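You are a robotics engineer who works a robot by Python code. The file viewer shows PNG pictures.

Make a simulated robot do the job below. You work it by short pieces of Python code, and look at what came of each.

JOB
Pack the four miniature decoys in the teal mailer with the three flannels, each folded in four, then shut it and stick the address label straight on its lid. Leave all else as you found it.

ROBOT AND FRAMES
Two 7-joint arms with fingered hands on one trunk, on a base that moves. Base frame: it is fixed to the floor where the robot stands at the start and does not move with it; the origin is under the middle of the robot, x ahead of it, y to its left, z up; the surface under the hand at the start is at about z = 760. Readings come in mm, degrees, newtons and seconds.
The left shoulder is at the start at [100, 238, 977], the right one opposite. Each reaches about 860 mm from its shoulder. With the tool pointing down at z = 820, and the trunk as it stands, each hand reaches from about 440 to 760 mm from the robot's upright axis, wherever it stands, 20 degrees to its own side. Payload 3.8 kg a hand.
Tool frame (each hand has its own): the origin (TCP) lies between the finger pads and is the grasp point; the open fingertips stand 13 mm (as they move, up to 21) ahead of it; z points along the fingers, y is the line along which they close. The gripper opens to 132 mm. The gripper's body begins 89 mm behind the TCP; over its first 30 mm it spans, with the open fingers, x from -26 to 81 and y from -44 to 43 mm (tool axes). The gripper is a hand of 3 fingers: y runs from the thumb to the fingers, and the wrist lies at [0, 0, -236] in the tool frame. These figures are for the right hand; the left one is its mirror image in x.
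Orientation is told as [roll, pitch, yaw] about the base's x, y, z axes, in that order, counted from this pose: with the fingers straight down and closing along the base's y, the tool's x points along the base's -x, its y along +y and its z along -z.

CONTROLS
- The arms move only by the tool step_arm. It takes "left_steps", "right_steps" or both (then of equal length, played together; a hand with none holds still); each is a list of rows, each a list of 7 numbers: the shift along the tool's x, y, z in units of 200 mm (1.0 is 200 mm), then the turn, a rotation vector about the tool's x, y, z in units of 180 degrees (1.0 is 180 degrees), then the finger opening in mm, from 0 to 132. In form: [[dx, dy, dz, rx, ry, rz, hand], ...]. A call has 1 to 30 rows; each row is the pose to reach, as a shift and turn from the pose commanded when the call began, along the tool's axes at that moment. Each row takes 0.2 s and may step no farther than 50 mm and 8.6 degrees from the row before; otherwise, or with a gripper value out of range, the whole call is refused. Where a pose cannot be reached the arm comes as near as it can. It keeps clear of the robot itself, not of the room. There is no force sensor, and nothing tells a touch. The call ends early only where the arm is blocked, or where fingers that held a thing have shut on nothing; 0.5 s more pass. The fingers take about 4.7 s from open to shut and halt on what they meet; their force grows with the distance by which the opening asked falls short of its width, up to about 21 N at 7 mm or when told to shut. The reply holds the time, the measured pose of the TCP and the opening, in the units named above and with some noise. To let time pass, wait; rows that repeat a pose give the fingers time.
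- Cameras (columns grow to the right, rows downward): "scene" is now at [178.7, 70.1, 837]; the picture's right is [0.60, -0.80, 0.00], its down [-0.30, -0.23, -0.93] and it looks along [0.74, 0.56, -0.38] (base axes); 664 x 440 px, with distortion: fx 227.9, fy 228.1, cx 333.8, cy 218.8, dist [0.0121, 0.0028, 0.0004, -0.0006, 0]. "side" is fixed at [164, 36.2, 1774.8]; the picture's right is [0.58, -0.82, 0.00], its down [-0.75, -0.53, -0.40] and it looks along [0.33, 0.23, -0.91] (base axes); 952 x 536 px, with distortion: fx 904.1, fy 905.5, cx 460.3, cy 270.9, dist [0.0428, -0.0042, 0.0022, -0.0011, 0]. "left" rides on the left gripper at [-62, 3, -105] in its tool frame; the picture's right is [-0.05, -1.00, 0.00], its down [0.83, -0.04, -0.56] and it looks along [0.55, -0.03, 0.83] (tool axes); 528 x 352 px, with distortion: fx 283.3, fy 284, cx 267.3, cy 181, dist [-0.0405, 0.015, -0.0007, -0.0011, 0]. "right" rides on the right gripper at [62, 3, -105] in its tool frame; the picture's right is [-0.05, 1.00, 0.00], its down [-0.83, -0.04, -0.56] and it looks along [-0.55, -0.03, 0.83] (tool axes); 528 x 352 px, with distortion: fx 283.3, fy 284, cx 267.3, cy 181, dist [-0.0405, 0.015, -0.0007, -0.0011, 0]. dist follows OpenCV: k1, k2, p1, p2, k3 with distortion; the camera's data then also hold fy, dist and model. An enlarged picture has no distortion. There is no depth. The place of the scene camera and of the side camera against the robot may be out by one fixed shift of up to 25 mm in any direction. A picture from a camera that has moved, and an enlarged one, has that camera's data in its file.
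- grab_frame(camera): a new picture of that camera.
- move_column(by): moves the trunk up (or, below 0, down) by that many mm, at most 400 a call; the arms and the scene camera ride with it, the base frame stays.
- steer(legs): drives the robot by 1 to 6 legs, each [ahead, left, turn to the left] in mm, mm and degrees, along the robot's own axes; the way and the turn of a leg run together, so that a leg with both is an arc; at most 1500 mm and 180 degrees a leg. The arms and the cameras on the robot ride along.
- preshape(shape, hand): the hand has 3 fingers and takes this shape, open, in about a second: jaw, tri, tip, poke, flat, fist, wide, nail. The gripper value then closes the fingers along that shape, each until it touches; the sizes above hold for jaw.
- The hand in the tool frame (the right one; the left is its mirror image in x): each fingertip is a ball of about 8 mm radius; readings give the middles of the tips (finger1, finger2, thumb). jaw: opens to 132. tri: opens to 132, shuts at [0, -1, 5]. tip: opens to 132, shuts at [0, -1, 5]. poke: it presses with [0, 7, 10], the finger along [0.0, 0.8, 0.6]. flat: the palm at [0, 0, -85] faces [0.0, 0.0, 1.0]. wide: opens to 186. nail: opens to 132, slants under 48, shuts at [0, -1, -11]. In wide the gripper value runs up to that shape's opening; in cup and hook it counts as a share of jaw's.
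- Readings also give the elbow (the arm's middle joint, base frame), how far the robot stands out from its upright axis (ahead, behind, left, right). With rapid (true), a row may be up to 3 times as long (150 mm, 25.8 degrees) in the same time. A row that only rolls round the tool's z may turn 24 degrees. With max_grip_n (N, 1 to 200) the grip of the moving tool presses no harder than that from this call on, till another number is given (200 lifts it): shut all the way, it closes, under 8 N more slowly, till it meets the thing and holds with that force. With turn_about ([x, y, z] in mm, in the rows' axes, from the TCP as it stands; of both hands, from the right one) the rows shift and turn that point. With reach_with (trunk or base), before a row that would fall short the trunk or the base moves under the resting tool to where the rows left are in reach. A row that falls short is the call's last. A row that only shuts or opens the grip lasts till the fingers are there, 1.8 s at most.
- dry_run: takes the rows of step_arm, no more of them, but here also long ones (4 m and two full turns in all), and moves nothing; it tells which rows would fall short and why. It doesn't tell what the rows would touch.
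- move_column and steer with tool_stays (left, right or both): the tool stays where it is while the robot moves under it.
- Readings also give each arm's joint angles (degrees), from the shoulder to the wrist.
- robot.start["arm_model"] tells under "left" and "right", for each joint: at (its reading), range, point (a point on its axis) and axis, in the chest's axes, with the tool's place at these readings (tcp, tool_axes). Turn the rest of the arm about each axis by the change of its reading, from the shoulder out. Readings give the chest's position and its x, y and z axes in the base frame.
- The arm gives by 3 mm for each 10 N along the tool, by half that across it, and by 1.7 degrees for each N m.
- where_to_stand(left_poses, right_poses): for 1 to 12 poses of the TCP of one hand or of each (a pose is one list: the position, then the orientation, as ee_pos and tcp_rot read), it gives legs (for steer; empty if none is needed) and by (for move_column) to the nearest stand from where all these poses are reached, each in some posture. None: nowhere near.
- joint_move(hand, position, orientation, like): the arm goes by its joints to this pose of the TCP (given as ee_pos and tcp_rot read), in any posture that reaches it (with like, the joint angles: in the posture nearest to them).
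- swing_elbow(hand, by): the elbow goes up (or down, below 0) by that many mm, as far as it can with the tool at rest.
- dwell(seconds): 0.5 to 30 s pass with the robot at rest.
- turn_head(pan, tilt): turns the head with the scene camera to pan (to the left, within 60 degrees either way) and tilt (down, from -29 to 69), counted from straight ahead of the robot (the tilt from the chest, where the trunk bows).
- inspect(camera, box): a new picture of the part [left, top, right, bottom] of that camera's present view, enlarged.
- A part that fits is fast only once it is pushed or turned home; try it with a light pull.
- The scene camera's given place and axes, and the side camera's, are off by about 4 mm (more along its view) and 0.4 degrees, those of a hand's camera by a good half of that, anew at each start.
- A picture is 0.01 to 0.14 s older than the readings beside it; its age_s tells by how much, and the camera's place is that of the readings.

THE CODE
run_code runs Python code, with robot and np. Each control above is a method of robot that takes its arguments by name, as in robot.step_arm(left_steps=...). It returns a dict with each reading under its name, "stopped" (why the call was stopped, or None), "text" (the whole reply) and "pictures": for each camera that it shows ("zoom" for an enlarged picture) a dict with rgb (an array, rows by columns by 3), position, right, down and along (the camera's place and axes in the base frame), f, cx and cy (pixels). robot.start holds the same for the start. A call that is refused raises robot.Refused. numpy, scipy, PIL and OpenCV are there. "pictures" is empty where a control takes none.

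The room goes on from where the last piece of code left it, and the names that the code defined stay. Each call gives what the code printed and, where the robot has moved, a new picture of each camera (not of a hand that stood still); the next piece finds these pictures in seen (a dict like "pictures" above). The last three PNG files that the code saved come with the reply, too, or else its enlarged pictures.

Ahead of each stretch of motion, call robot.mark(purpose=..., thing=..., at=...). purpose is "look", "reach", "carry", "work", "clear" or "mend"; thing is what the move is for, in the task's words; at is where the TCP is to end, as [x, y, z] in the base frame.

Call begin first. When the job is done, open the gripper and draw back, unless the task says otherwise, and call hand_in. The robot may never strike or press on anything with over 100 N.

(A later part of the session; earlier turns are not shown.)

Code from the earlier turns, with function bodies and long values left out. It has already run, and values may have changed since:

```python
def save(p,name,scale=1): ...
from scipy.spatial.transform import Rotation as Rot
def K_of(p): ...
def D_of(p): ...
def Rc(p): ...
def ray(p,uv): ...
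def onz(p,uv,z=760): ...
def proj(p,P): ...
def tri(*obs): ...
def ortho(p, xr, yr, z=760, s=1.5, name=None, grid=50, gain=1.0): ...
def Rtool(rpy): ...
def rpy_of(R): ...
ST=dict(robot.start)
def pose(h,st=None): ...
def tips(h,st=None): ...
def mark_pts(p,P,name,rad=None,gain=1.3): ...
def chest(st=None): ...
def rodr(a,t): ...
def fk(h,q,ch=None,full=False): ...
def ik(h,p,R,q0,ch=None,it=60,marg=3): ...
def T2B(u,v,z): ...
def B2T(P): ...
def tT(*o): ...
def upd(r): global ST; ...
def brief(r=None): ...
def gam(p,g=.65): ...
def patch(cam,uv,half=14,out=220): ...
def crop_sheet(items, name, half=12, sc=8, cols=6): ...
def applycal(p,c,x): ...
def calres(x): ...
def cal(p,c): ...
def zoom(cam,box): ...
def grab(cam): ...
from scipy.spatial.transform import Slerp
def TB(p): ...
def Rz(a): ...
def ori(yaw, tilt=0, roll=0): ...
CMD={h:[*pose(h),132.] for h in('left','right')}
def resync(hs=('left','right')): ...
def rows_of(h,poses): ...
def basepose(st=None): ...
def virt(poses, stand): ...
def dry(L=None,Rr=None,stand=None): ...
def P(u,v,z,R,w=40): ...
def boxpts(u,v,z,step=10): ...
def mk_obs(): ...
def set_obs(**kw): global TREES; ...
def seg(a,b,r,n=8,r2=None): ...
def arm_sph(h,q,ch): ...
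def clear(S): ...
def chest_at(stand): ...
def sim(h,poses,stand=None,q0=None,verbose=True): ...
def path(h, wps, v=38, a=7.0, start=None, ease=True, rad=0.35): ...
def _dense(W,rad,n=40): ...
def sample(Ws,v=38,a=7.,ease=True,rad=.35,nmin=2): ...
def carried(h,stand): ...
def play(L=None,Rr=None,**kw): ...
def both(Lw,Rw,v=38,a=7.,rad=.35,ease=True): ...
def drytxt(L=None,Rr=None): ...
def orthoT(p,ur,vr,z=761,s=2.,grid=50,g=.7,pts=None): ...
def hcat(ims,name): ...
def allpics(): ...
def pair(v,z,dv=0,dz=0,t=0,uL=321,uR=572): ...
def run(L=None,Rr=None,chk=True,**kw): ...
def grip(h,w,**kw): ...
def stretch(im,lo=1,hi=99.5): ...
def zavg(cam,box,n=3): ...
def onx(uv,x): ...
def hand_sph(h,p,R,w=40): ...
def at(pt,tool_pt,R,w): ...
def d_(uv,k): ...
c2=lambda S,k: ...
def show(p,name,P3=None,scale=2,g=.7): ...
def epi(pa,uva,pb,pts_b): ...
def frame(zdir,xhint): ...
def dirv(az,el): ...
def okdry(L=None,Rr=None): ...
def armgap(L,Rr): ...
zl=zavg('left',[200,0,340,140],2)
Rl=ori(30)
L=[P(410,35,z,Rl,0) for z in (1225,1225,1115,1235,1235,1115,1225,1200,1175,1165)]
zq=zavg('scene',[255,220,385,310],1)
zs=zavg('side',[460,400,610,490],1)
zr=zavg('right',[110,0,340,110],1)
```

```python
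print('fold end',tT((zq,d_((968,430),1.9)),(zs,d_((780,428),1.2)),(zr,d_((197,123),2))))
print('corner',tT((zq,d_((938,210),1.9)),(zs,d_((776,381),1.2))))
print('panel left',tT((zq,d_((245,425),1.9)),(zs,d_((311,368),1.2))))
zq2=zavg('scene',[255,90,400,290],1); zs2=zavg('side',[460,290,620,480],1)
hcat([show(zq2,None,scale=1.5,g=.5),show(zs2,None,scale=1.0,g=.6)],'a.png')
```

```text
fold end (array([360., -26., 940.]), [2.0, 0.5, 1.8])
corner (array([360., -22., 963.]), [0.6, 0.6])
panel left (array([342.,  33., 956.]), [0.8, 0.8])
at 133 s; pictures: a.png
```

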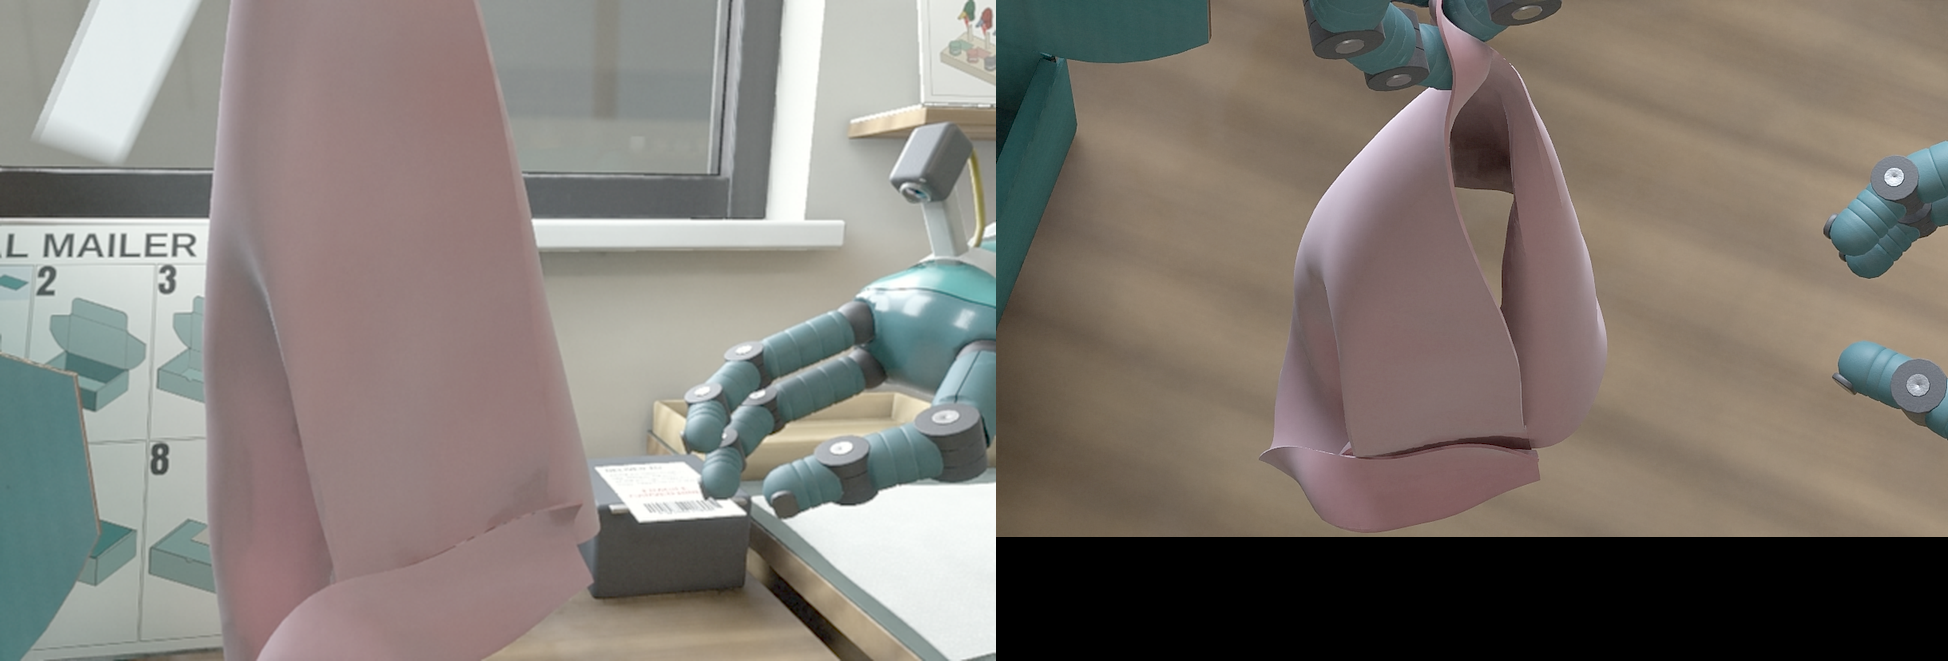

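```python
def onplane(p,uv,pts):
    a,b,c=[TB(x) for x in pts]; n=np.cross(b-a,c-a); o,d=ray(p,uv); return B2T(o+d*((a-o)@n)/(d@n)).round(0)
pl=[(342,33,956),(365,-20,960),(400,25,1150)]
for uv in[(527,425),(522,365),(504,310),(480,265),(460,210)]: print(onplane(zs2,uv,pl))
dR=dirv(108,-20); RR_=frame(dR,[0,0,1])
Rr=path('right',[P(388,-55,1010,RR_,14)],v=22,a=7.5); 
armgap([tuple(CMD['left'])]*len(Rr),Rr)
robot.mark(purpose='reach',thing='pink flannel, first corner',at=list(TB([388,-55,1010])))
run(None,Rr)
zr=zavg('right',[110,0,410,220],1); zq=zavg('scene',[290,130,450,300],1); zs=zavg('side',[490,340,680,480],1)
show(zr,'a.png',scale=2,g=.6); hcat([show(zq,None,tips('right'),scale=1.4,g=.5),show(zs,None,tips('right'),scale=1.0,g=.6)],'b.png')
```

```text
[366. -14. 972.]
[ 373.   -6. 1010.]
[ 378.    4. 1042.]
[ 381.   14. 1067.]
[ 385.   24. 1095.]
arm gap (131, 6) pinch distance [268, 250, 232, 215, 199, 186, 181]
right ikerr 0.0 head 263 qend [ 41.  95. -36. 120. 163. -50.  -1.] {}
right at [ 388.3  -55.3 1010.2] err [ 0.3 -0.3  0.2] ang 0.3 w 14.2 q [45, 96, -40, 120, 164, -49, -3] elb [ 273. -488. 1170.]
at 135 s; pictures: scene, right, side, a.png, b.png
```

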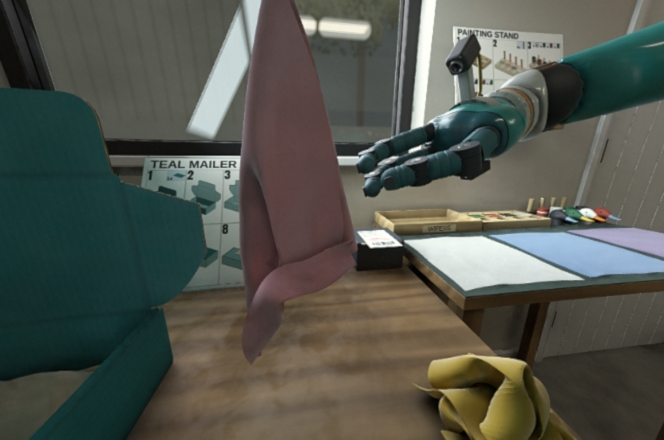

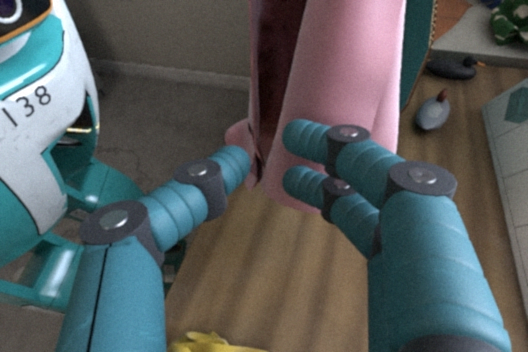

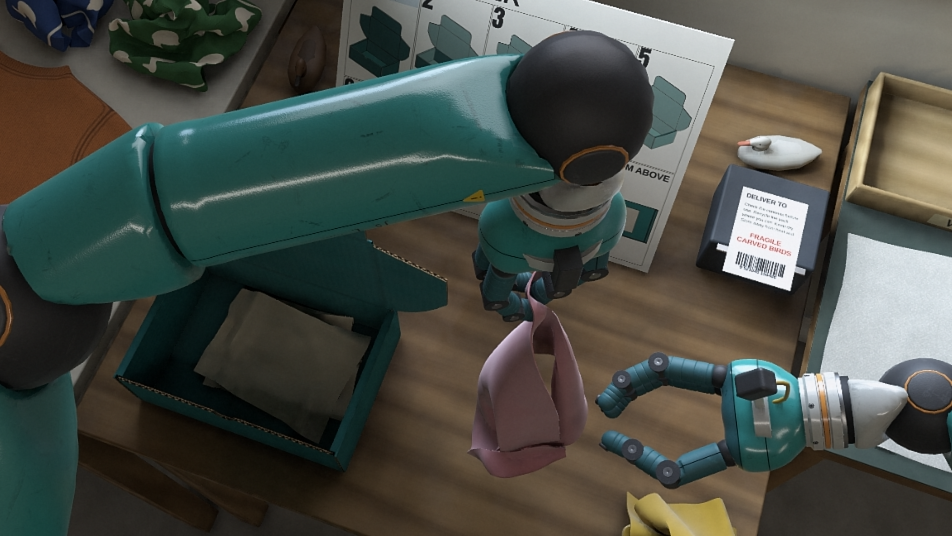

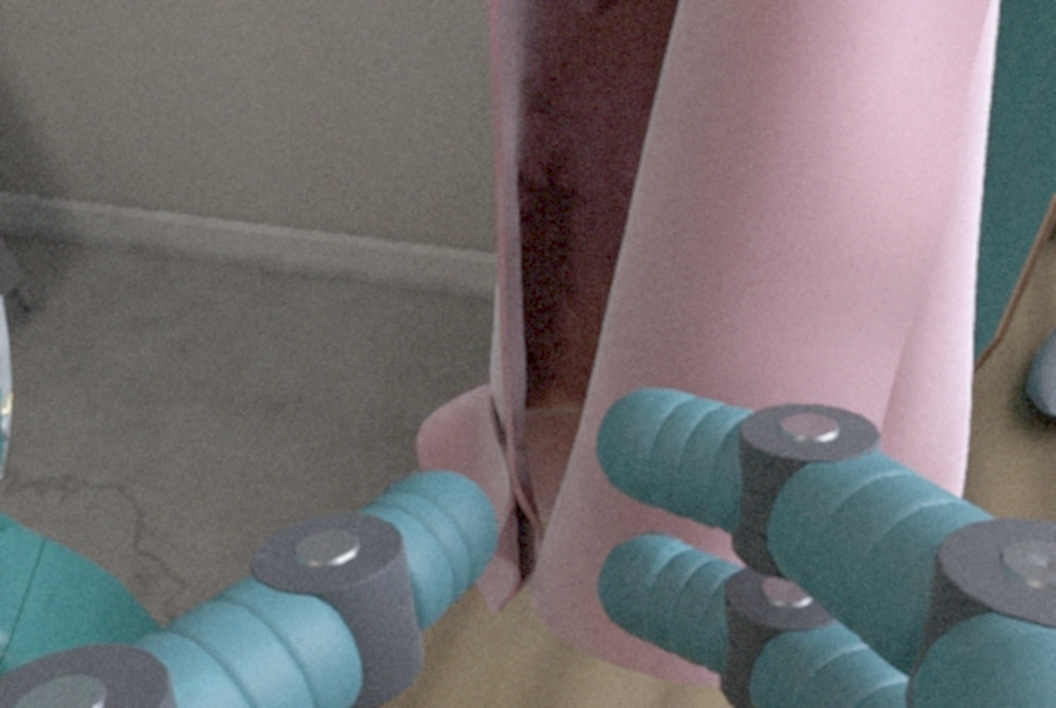

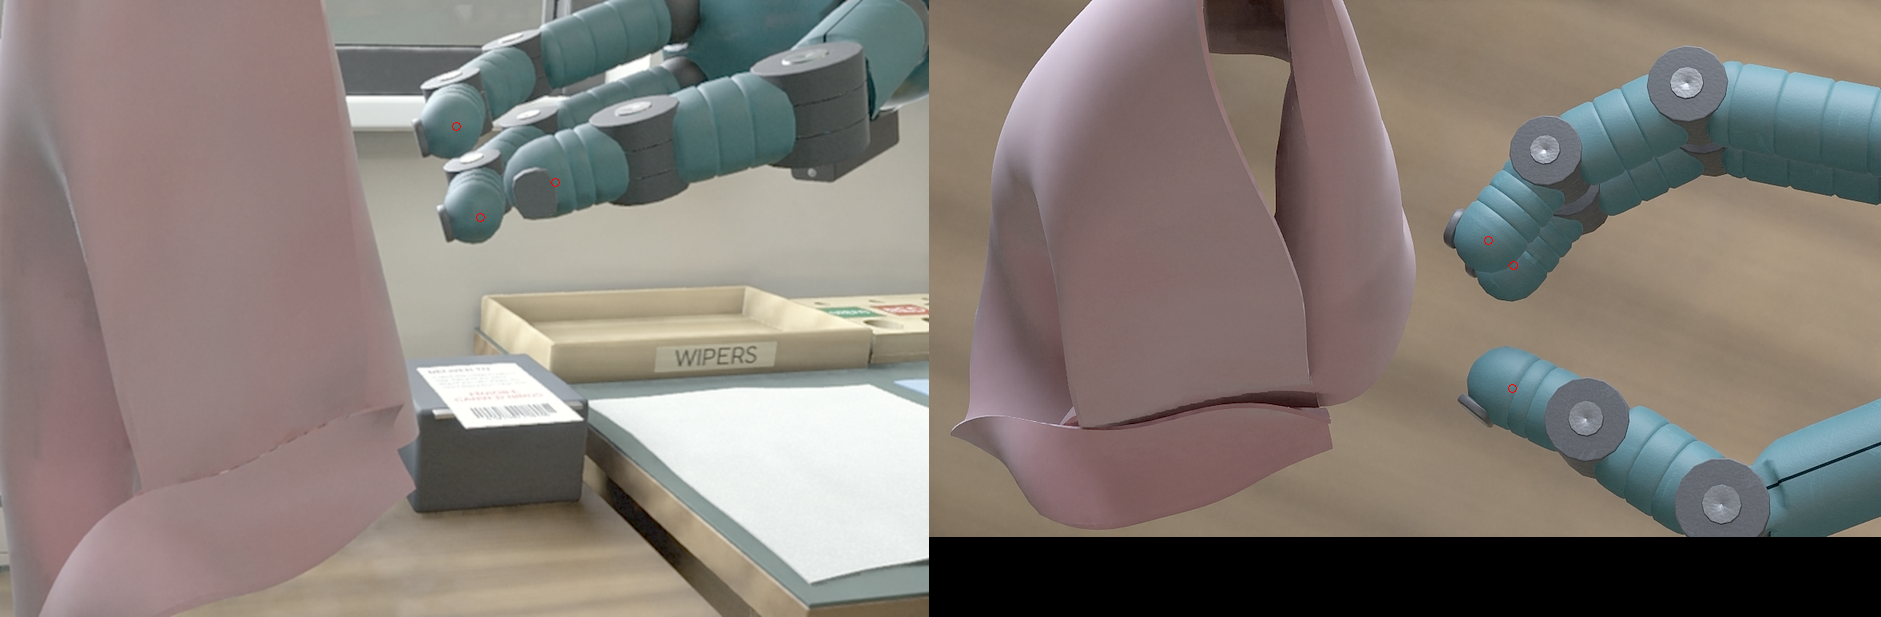

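```python
edge_r=np.array([(518,0),(521,150),(525,300),(525,400),(512,450),(525,500),(538,545)])/2
for uv in[(380,385),(377,310),(366,265),(346,218),(318,170),(295,115)]: print(epi(zs,uv,zr,edge_r))
bul=np.array([(680,0),(640,170),(600,350),(570,450),(535,560)])/2
for uv in[(430,400),(470,360),(486,270)]: print('bulge',epi(zs,uv,zr,bul))
print(tT((zs,(403,449)),(zq,d_((417,488),1.4)),(zr,d_((498,612),2))),tT((zs,(401,423)),(zq,d_((404,407),1.4))))
```

```text
(array([372., -16., 955.]), 0.4)
(array([ 371.,   -9., 1016.]), 0.0)
(array([ 371.,   -4., 1048.]), 0.0)
(array([ 373.,    2., 1055.]), 3.9)
(array([ 376.,    9., 1055.]), 9.2)
(array([ 380.,   14., 1055.]), 15.2)
bulge (array([373., -27., 961.]), 2.7)
bulge (array([379., -33., 976.]), 0.1)
bulge (array([ 388.,  -29., 1016.]), 0.0)
(array([364., -26., 941.]), [1.7, 0.8, 1.3]) (array([363., -23., 962.]), [0.6, 0.6])
at 135 s; pictures: none, as the robot has not moved
```

```python
def Ptip(c,R,w,zoff=5): return (TB(c)-R[:,2]*zoff,R,w)
robot.mark(purpose='work',thing='pink flannel, turn out the cuff',at=list(TB([363,0,925])))
play(None,path('right',[Ptip([378,-30,1026],RR_,14),Ptip([364,7,1025],RR_,14)],v=16))
a=show(zoom('right',[150,30,400,230]),None,scale=1.2,g=.6)
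grip('right',4)
play(None,path('right',[Ptip([364,3,975],RR_,4),Ptip([364,0,925],RR_,4)],v=14))
b=show(zoom('right',[150,30,400,230]),None,scale=1.2,g=.6); hcat([a,b],'a.png')
zq=zavg('scene',[250,190,420,340],1); zs=zavg('side',[450,370,640,500],1)
hcat([show(zq,None,tips('right'),scale=1.4,g=.5),show(zs,None,tips('right'),scale=1.0,g=.6)],'b.png')
```

```text
right at [ 365.8    2.1 1027.1] err [ 0.4 -0.4  0.4] ang 0.1 w 14.2 q [44, 85, -30, 126, 146, -43, 21] elb [ 295. -474. 1118.]
right grip 4.5 [[11.8, 8.0, 4.1], [-12.3, 7.2, 3.8], [0.2, -6.6, 1.9]] err [ 0.6 -0.3  0.2] t 137.2 None
right at [366.2  -4.8 927. ] err [ 0.8 -0.3  0.3] ang 0.2 w 2.2 q [36, 77, -35, 120, 139, -43, 10] elb [ 286. -470. 1061.]
at 140 s; pictures: scene, right, side, a.png, b.png
```

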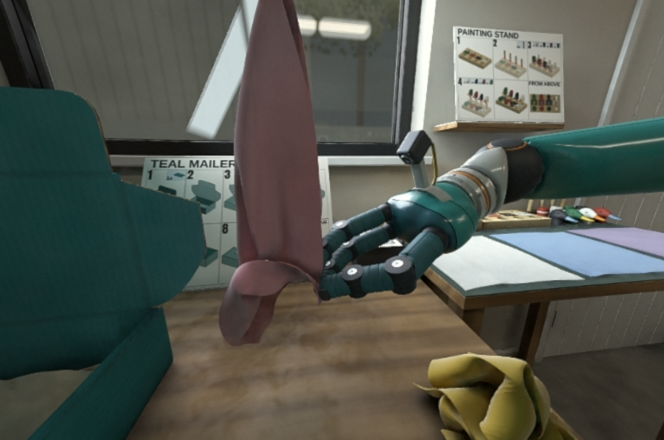

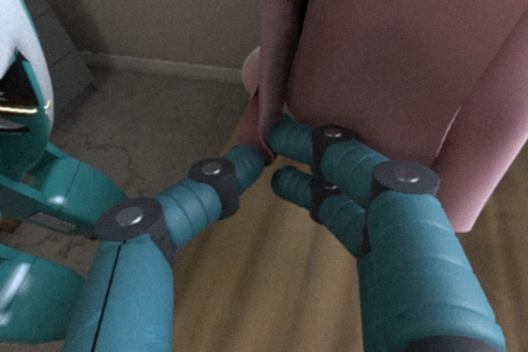

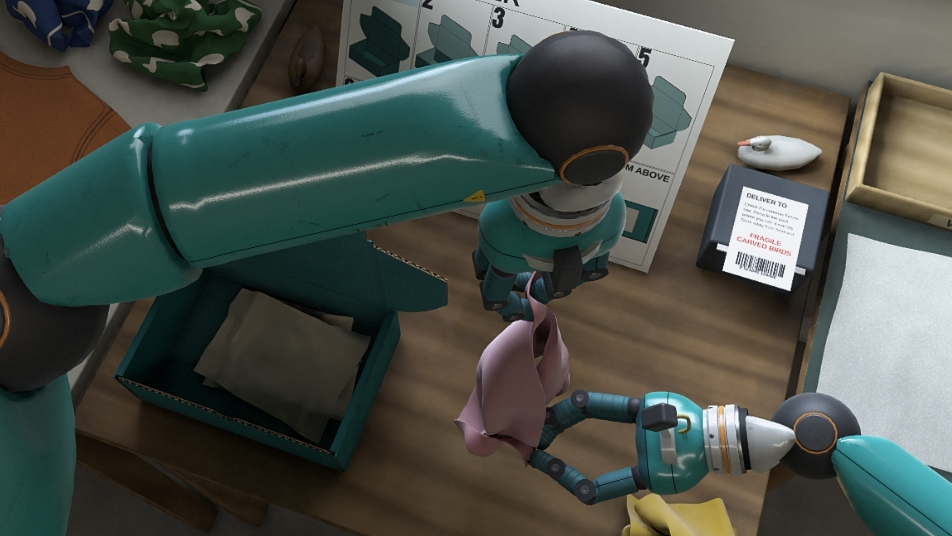

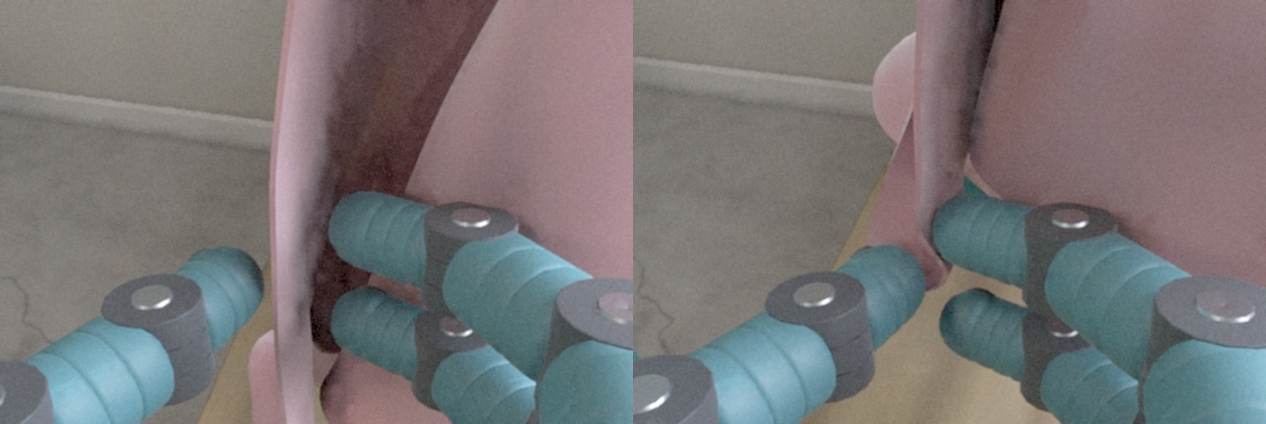

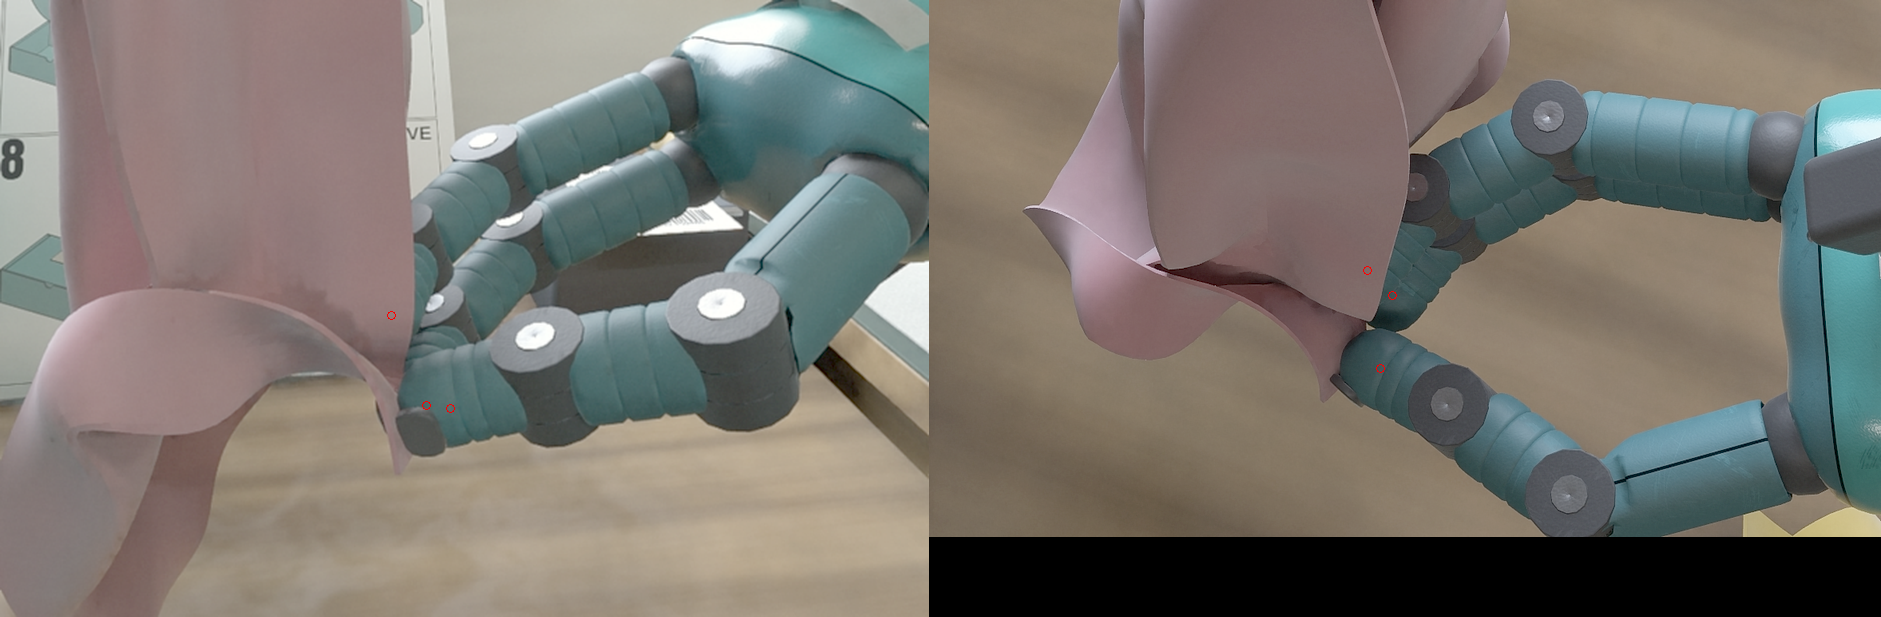

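```python
zq=zavg('scene',[270,245,360,315],1); zs=zavg('side',[480,420,570,480],1); zr=zavg('right',[220,80,320,200],2)
show(zq,'a.png',tips('right'),scale=1.7,g=.5); show(zs,'b.png',tips('right'),scale=1.1,g=.6); show(zr,'c.png',scale=2,g=.6)
```

```text
at 140 s; pictures: a.png, b.png, c.png
```

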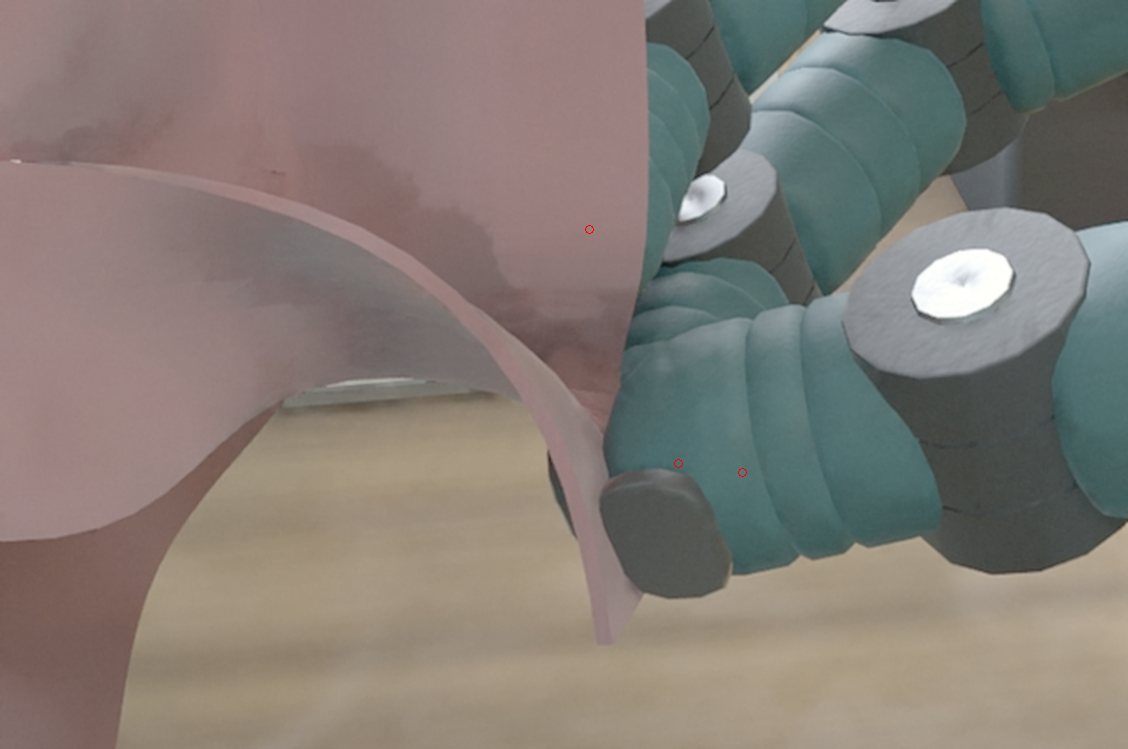

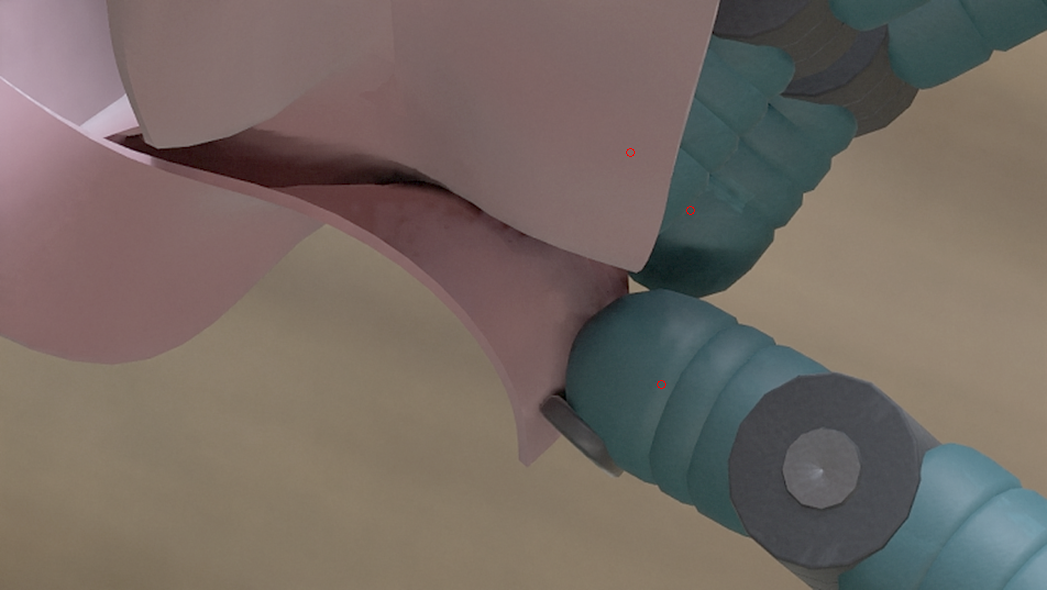

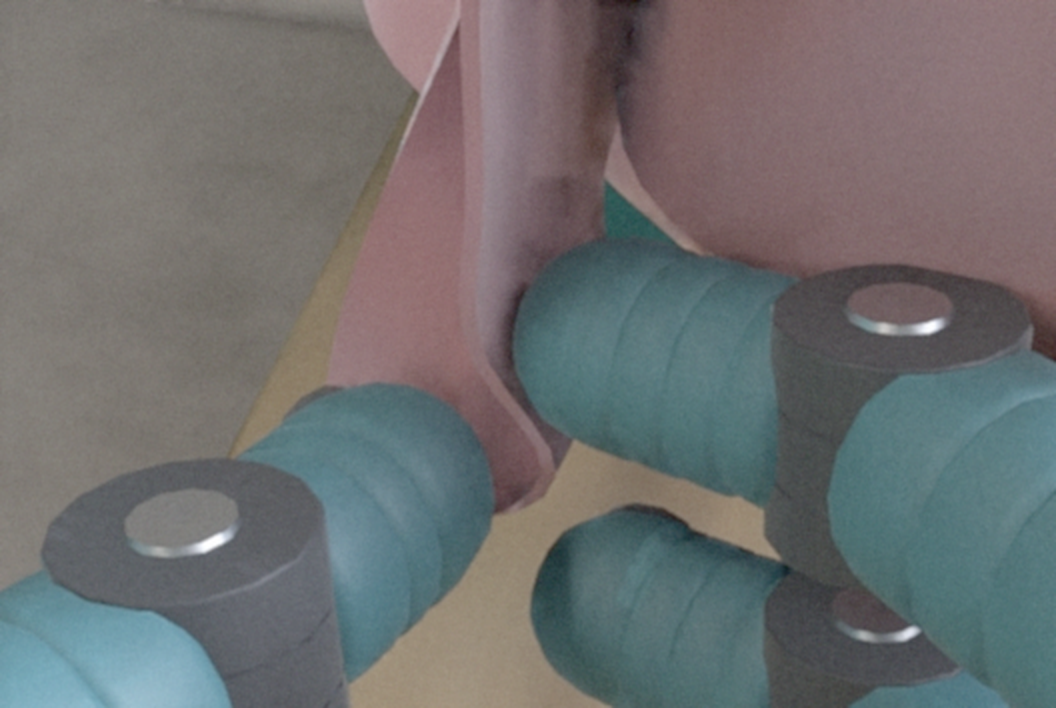

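```python
robot.mark(purpose='mend',thing='pink flannel, turn out the cuff',at=list(TB([362,10,985])))
play(None,path('right',[Ptip([366,1,975],RR_,12),Ptip([363,11,988],RR_,12)],v=14))
a=show(zoom('right',[150,30,400,230]),None,scale=1.2,g=.6)
zq=zavg('scene',[250,150,420,330],1); zs=zavg('side',[450,370,640,500],1)
hcat([a,show(zq,None,tips('right'),scale=1.0,g=.5),show(zs,None,tips('right'),scale=.7,g=.6)],'b.png')
```

```text
right at [364.9   6.2 990. ] err [ 0.5 -0.4  0.3] ang 0.2 w 11.8 q [42, 81, -33, 125, 142, -42, 18] elb [ 297. -470. 1095.]
at 142 s; pictures: scene, right, side, b.png
```

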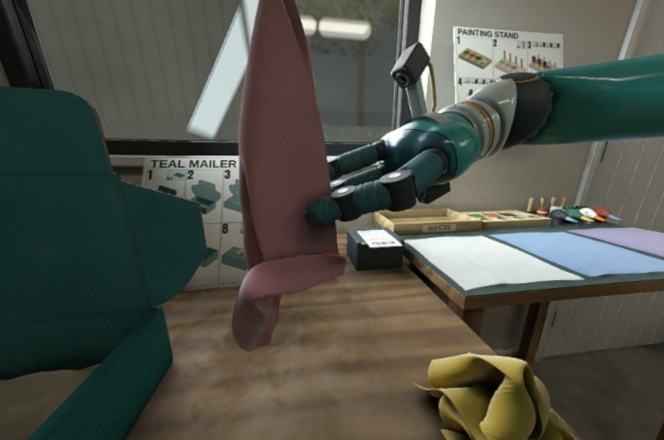

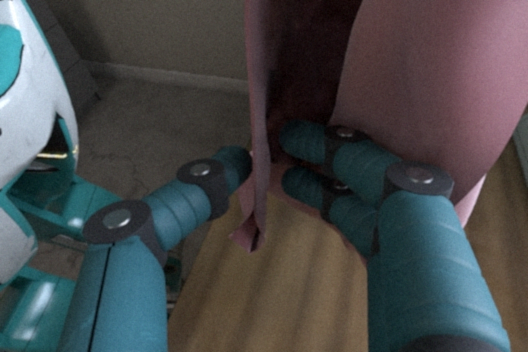

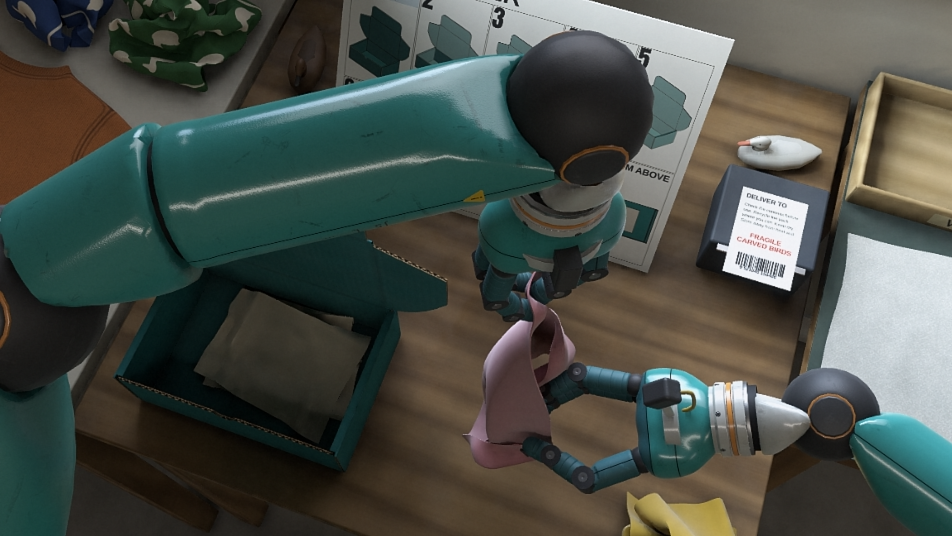

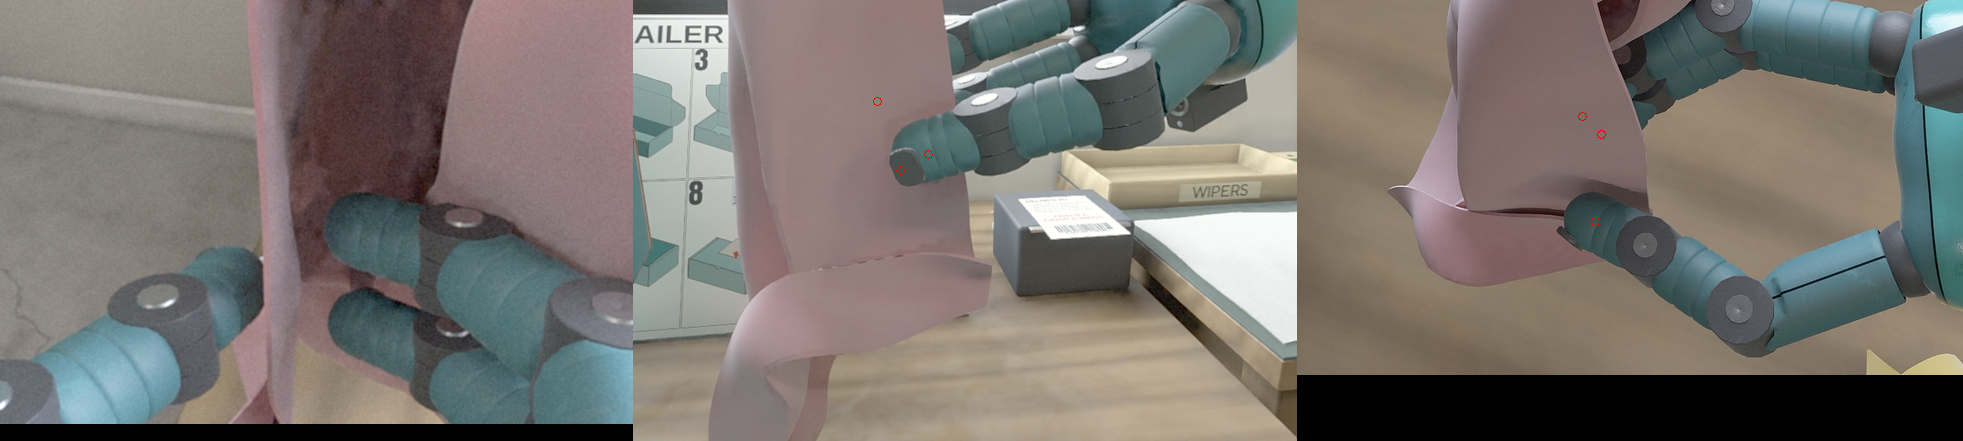

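```python
grip('right',0,max_grip_n=1.5)
play(None,path('right',[Ptip([349,4,934],RR_,0)],v=12)); print(ST['right_fingertips'],B2T(pose('left')[0]),ST['left_fingertips'])
a=show(zoom('right',[190,60,350,200]),None,scale=1.2,g=.6)
zq=zavg('scene',[250,220,380,330],1); zs=zavg('side',[460,410,590,510],1)
hcat([a,show(zq,None,tips('right'),scale=1.0,g=.5),show(zs,None,tips('right'),scale=.7,g=.6)],'b.png')
```

```text
right grip 0.0 [[12.3, 5.2, 7.3], [-11.9, 6.2, 7.6], [-0.2, -8.9, 5.7]] err [ 0.5 -0.3  0.2] t 144.6 None
right at [3.523e+02 1.000e-01 9.400e+02] err [1.9 0.6 4.3] ang 0.4 w 0.0 q [35, 78, -34, 124, 139, -41, 12] elb [ 283. -473. 1067.]
[[11.9, 8.3, 8.4], [-11.0, 7.6, 7.5], [-0.3, -5.7, 4.4]] [ 409.42171858   33.88858737 1161.        ] [[-11.8, 4.3, 5.4], [12.5, 6.2, 7.3], [0.4, -2.1, 3.6]]
at 146 s; pictures: scene, right, left, side, b.png
```

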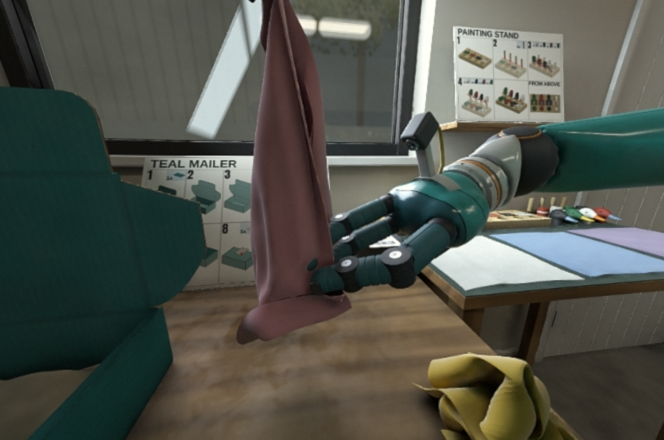

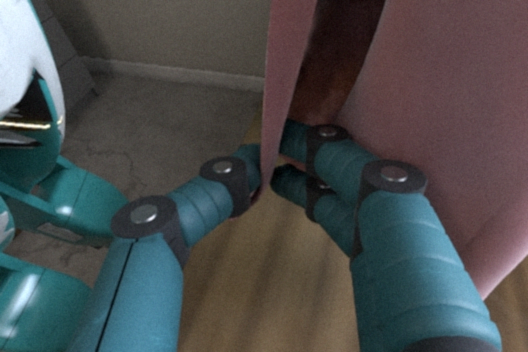

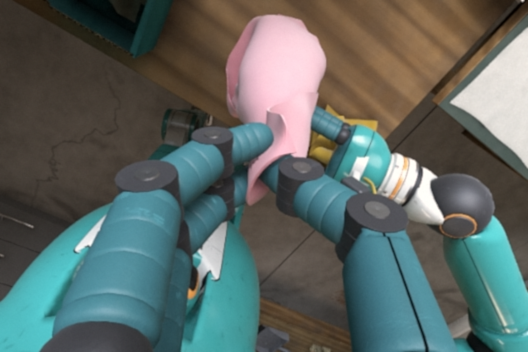

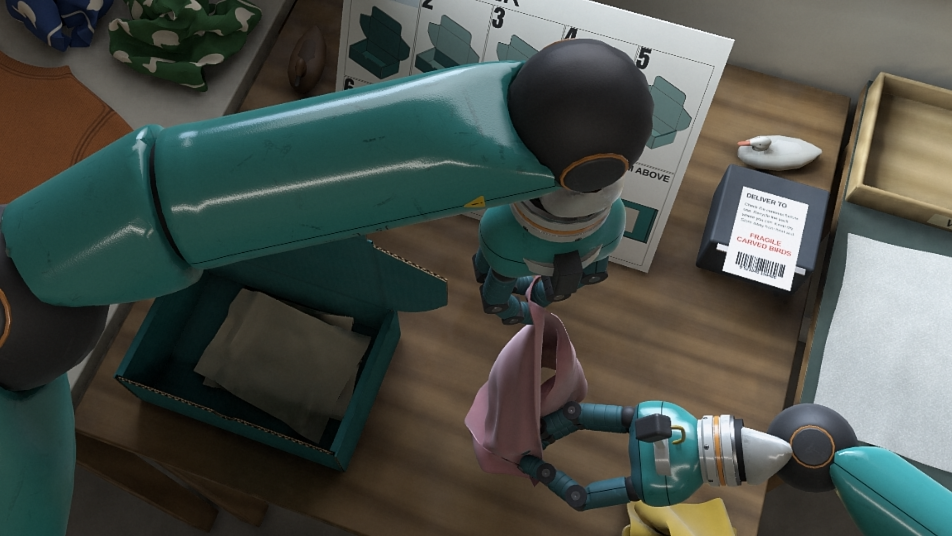

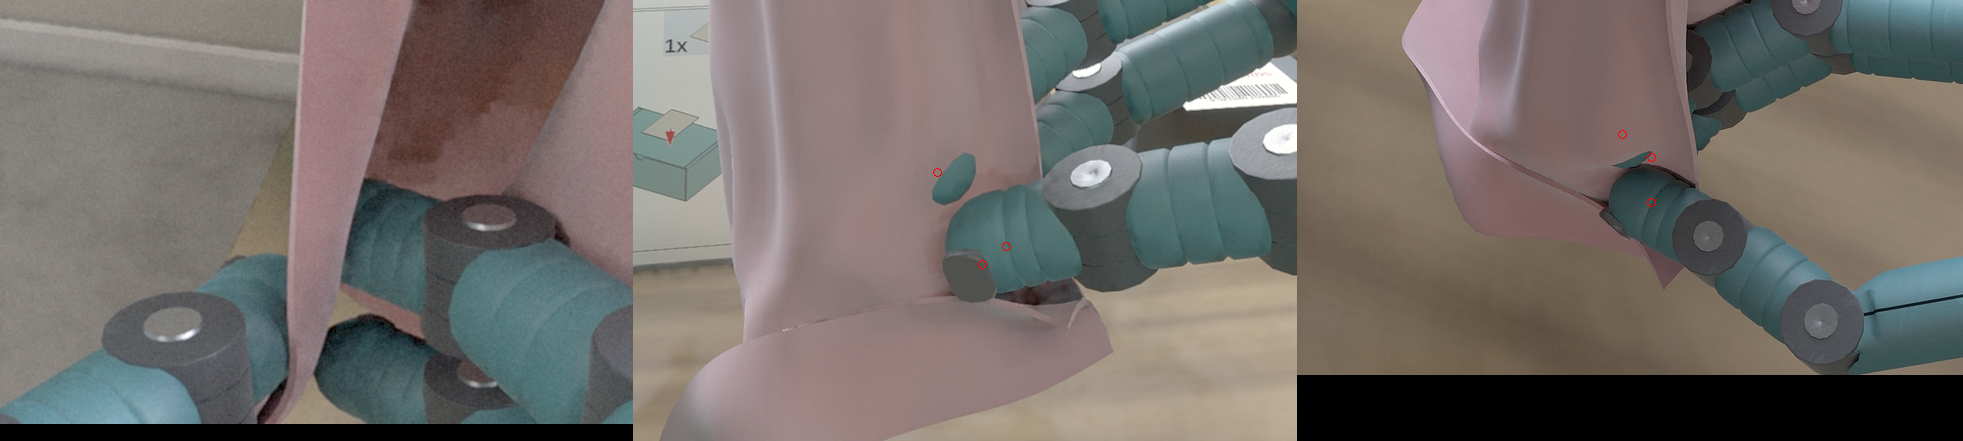

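```python
robot.mark(purpose='work',thing='pink flannel, spread',at=list(TB([525,70,1030])))
play(None,path('right',[Ptip([362,4,985],RR_,0)],v=22),max_grip_n=200); print(ST['right_fingertips'])
Rmid=Rot.from_matrix([RR_,ori(0)]); Rmid=Slerp([0,1],Rmid)
L,Rr=both([P(385,55,1140,ori(85),0),P(345,70,1080,ori(135),0),P(330,70,1030,ori(165),0)],
          [P(440,-40,1005,Rmid(.3).as_matrix(),0),P(515,10,1020,Rmid(.7).as_matrix(),0),P(525,70,1030,ori(0),0)],v=22,a=7,rad=.45)
armgap(L,Rr); run(L,Rr); print(ST['left_fingertips'],ST['right_fingertips'])
```

```text
right at [ 3.635e+02 -3.000e-01  9.871e+02] err [0.1 0.2 0.4] ang 0.1 w 0.0 q [40, 82, -32, 125, 143, -43, 16] elb [ 291. -473. 1095.]
[[12.2, 3.8, 6.1], [-11.9, 7.5, 6.1], [0.4, -4.4, 3.7]]
arm gap (63, 20) pinch distance [184, 178, 174, 171, 169, 168, 167, 166, 166, 166, 166, 168, 171, 175, 179, 183, 186, 187, 190, 193, 195]
left ikerr 0.3 head 169 qend [ 152.   36. -110.  109.  -47.   60.  139.] {}
right ikerr 0.2 head 234 qend [ 105.   44.  -60.   81.   92. -104.  -13.] {}
left at [ 330.3   69.8 1030. ] err [ 0.3 -0.2  0. ] ang 0.0 w 0.0 q [152, 36, -110, 109, -46, 60, 139] elb [ 192.  301. 1398.]
right at [ 525.7   69.9 1030.3] err [ 0.7 -0.1  0.3] ang 0.2 w 0.0 q [107, 45, -64, 81, 95, -102, -13] elb [ 430. -206. 1204.]
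[[-12.8, 7.0, 6.6], [12.0, 2.8, 5.2], [0.4, -1.3, 3.8]] [[11.1, 3.0, 5.6], [-11.9, 7.5, 6.1], [0.1, -2.6, 4.0]]
at 153 s; pictures: scene, right, left, side
```

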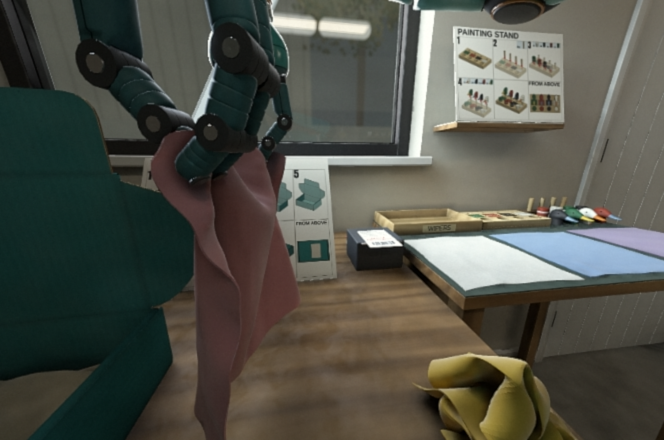

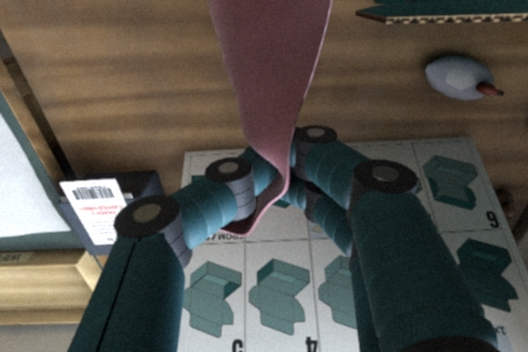

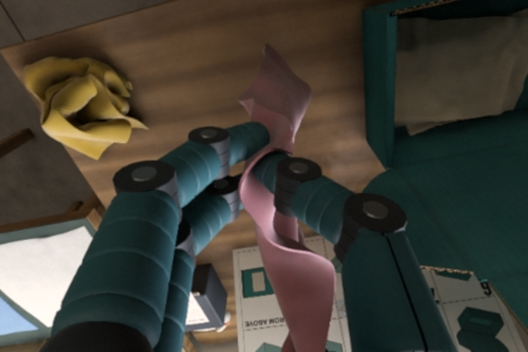

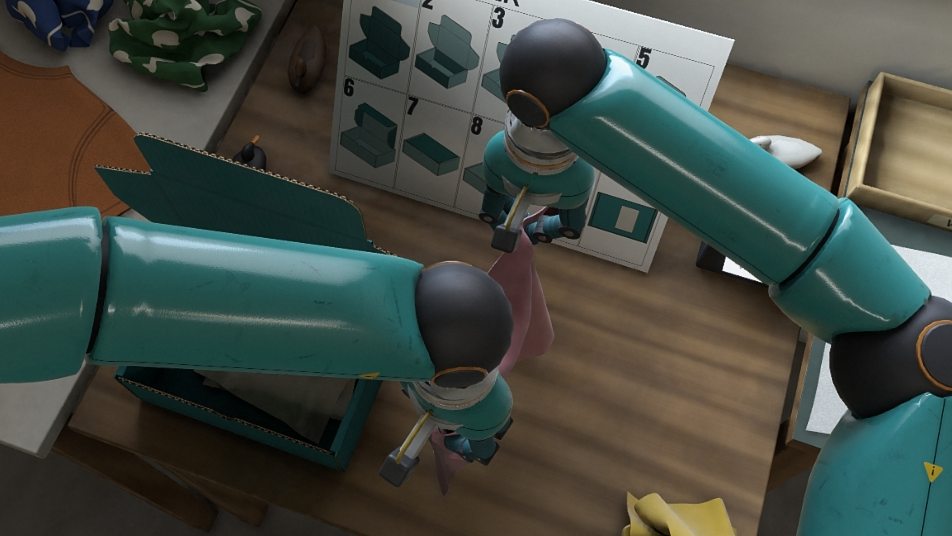

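```python
L,Rr=both([P(322,70,1030,ori(168),0)],[P(547,70,1030,ori(0),0)],v=12)
play(L,Rr); upd(robot.turn_head(pan=-12,tilt=38))
A=allpics(); hcat([show(A['left'],None,scale=1.6),show(A['right'],None,scale=1.6)],'a.png')
show(zoom('scene',[170,0,470,380]),'b.png',scale=1.8,g=.55)
```

```text
left at [ 321.7   69.5 1029.6] err [-0.3 -0.5 -0.4] ang 0.2 w 0.0 q [153, 36, -111, 111, -46, 59, 142] elb [ 188.  300. 1403.]
right at [ 547.1   70.1 1029.8] err [ 0.1  0.1 -0.2] ang 0.2 w 0.0 q [108, 44, -65, 75, 94, -102, -18] elb [ 430. -198. 1204.]
at 158 s; pictures: scene, right, left, side, a.png, b.png
```

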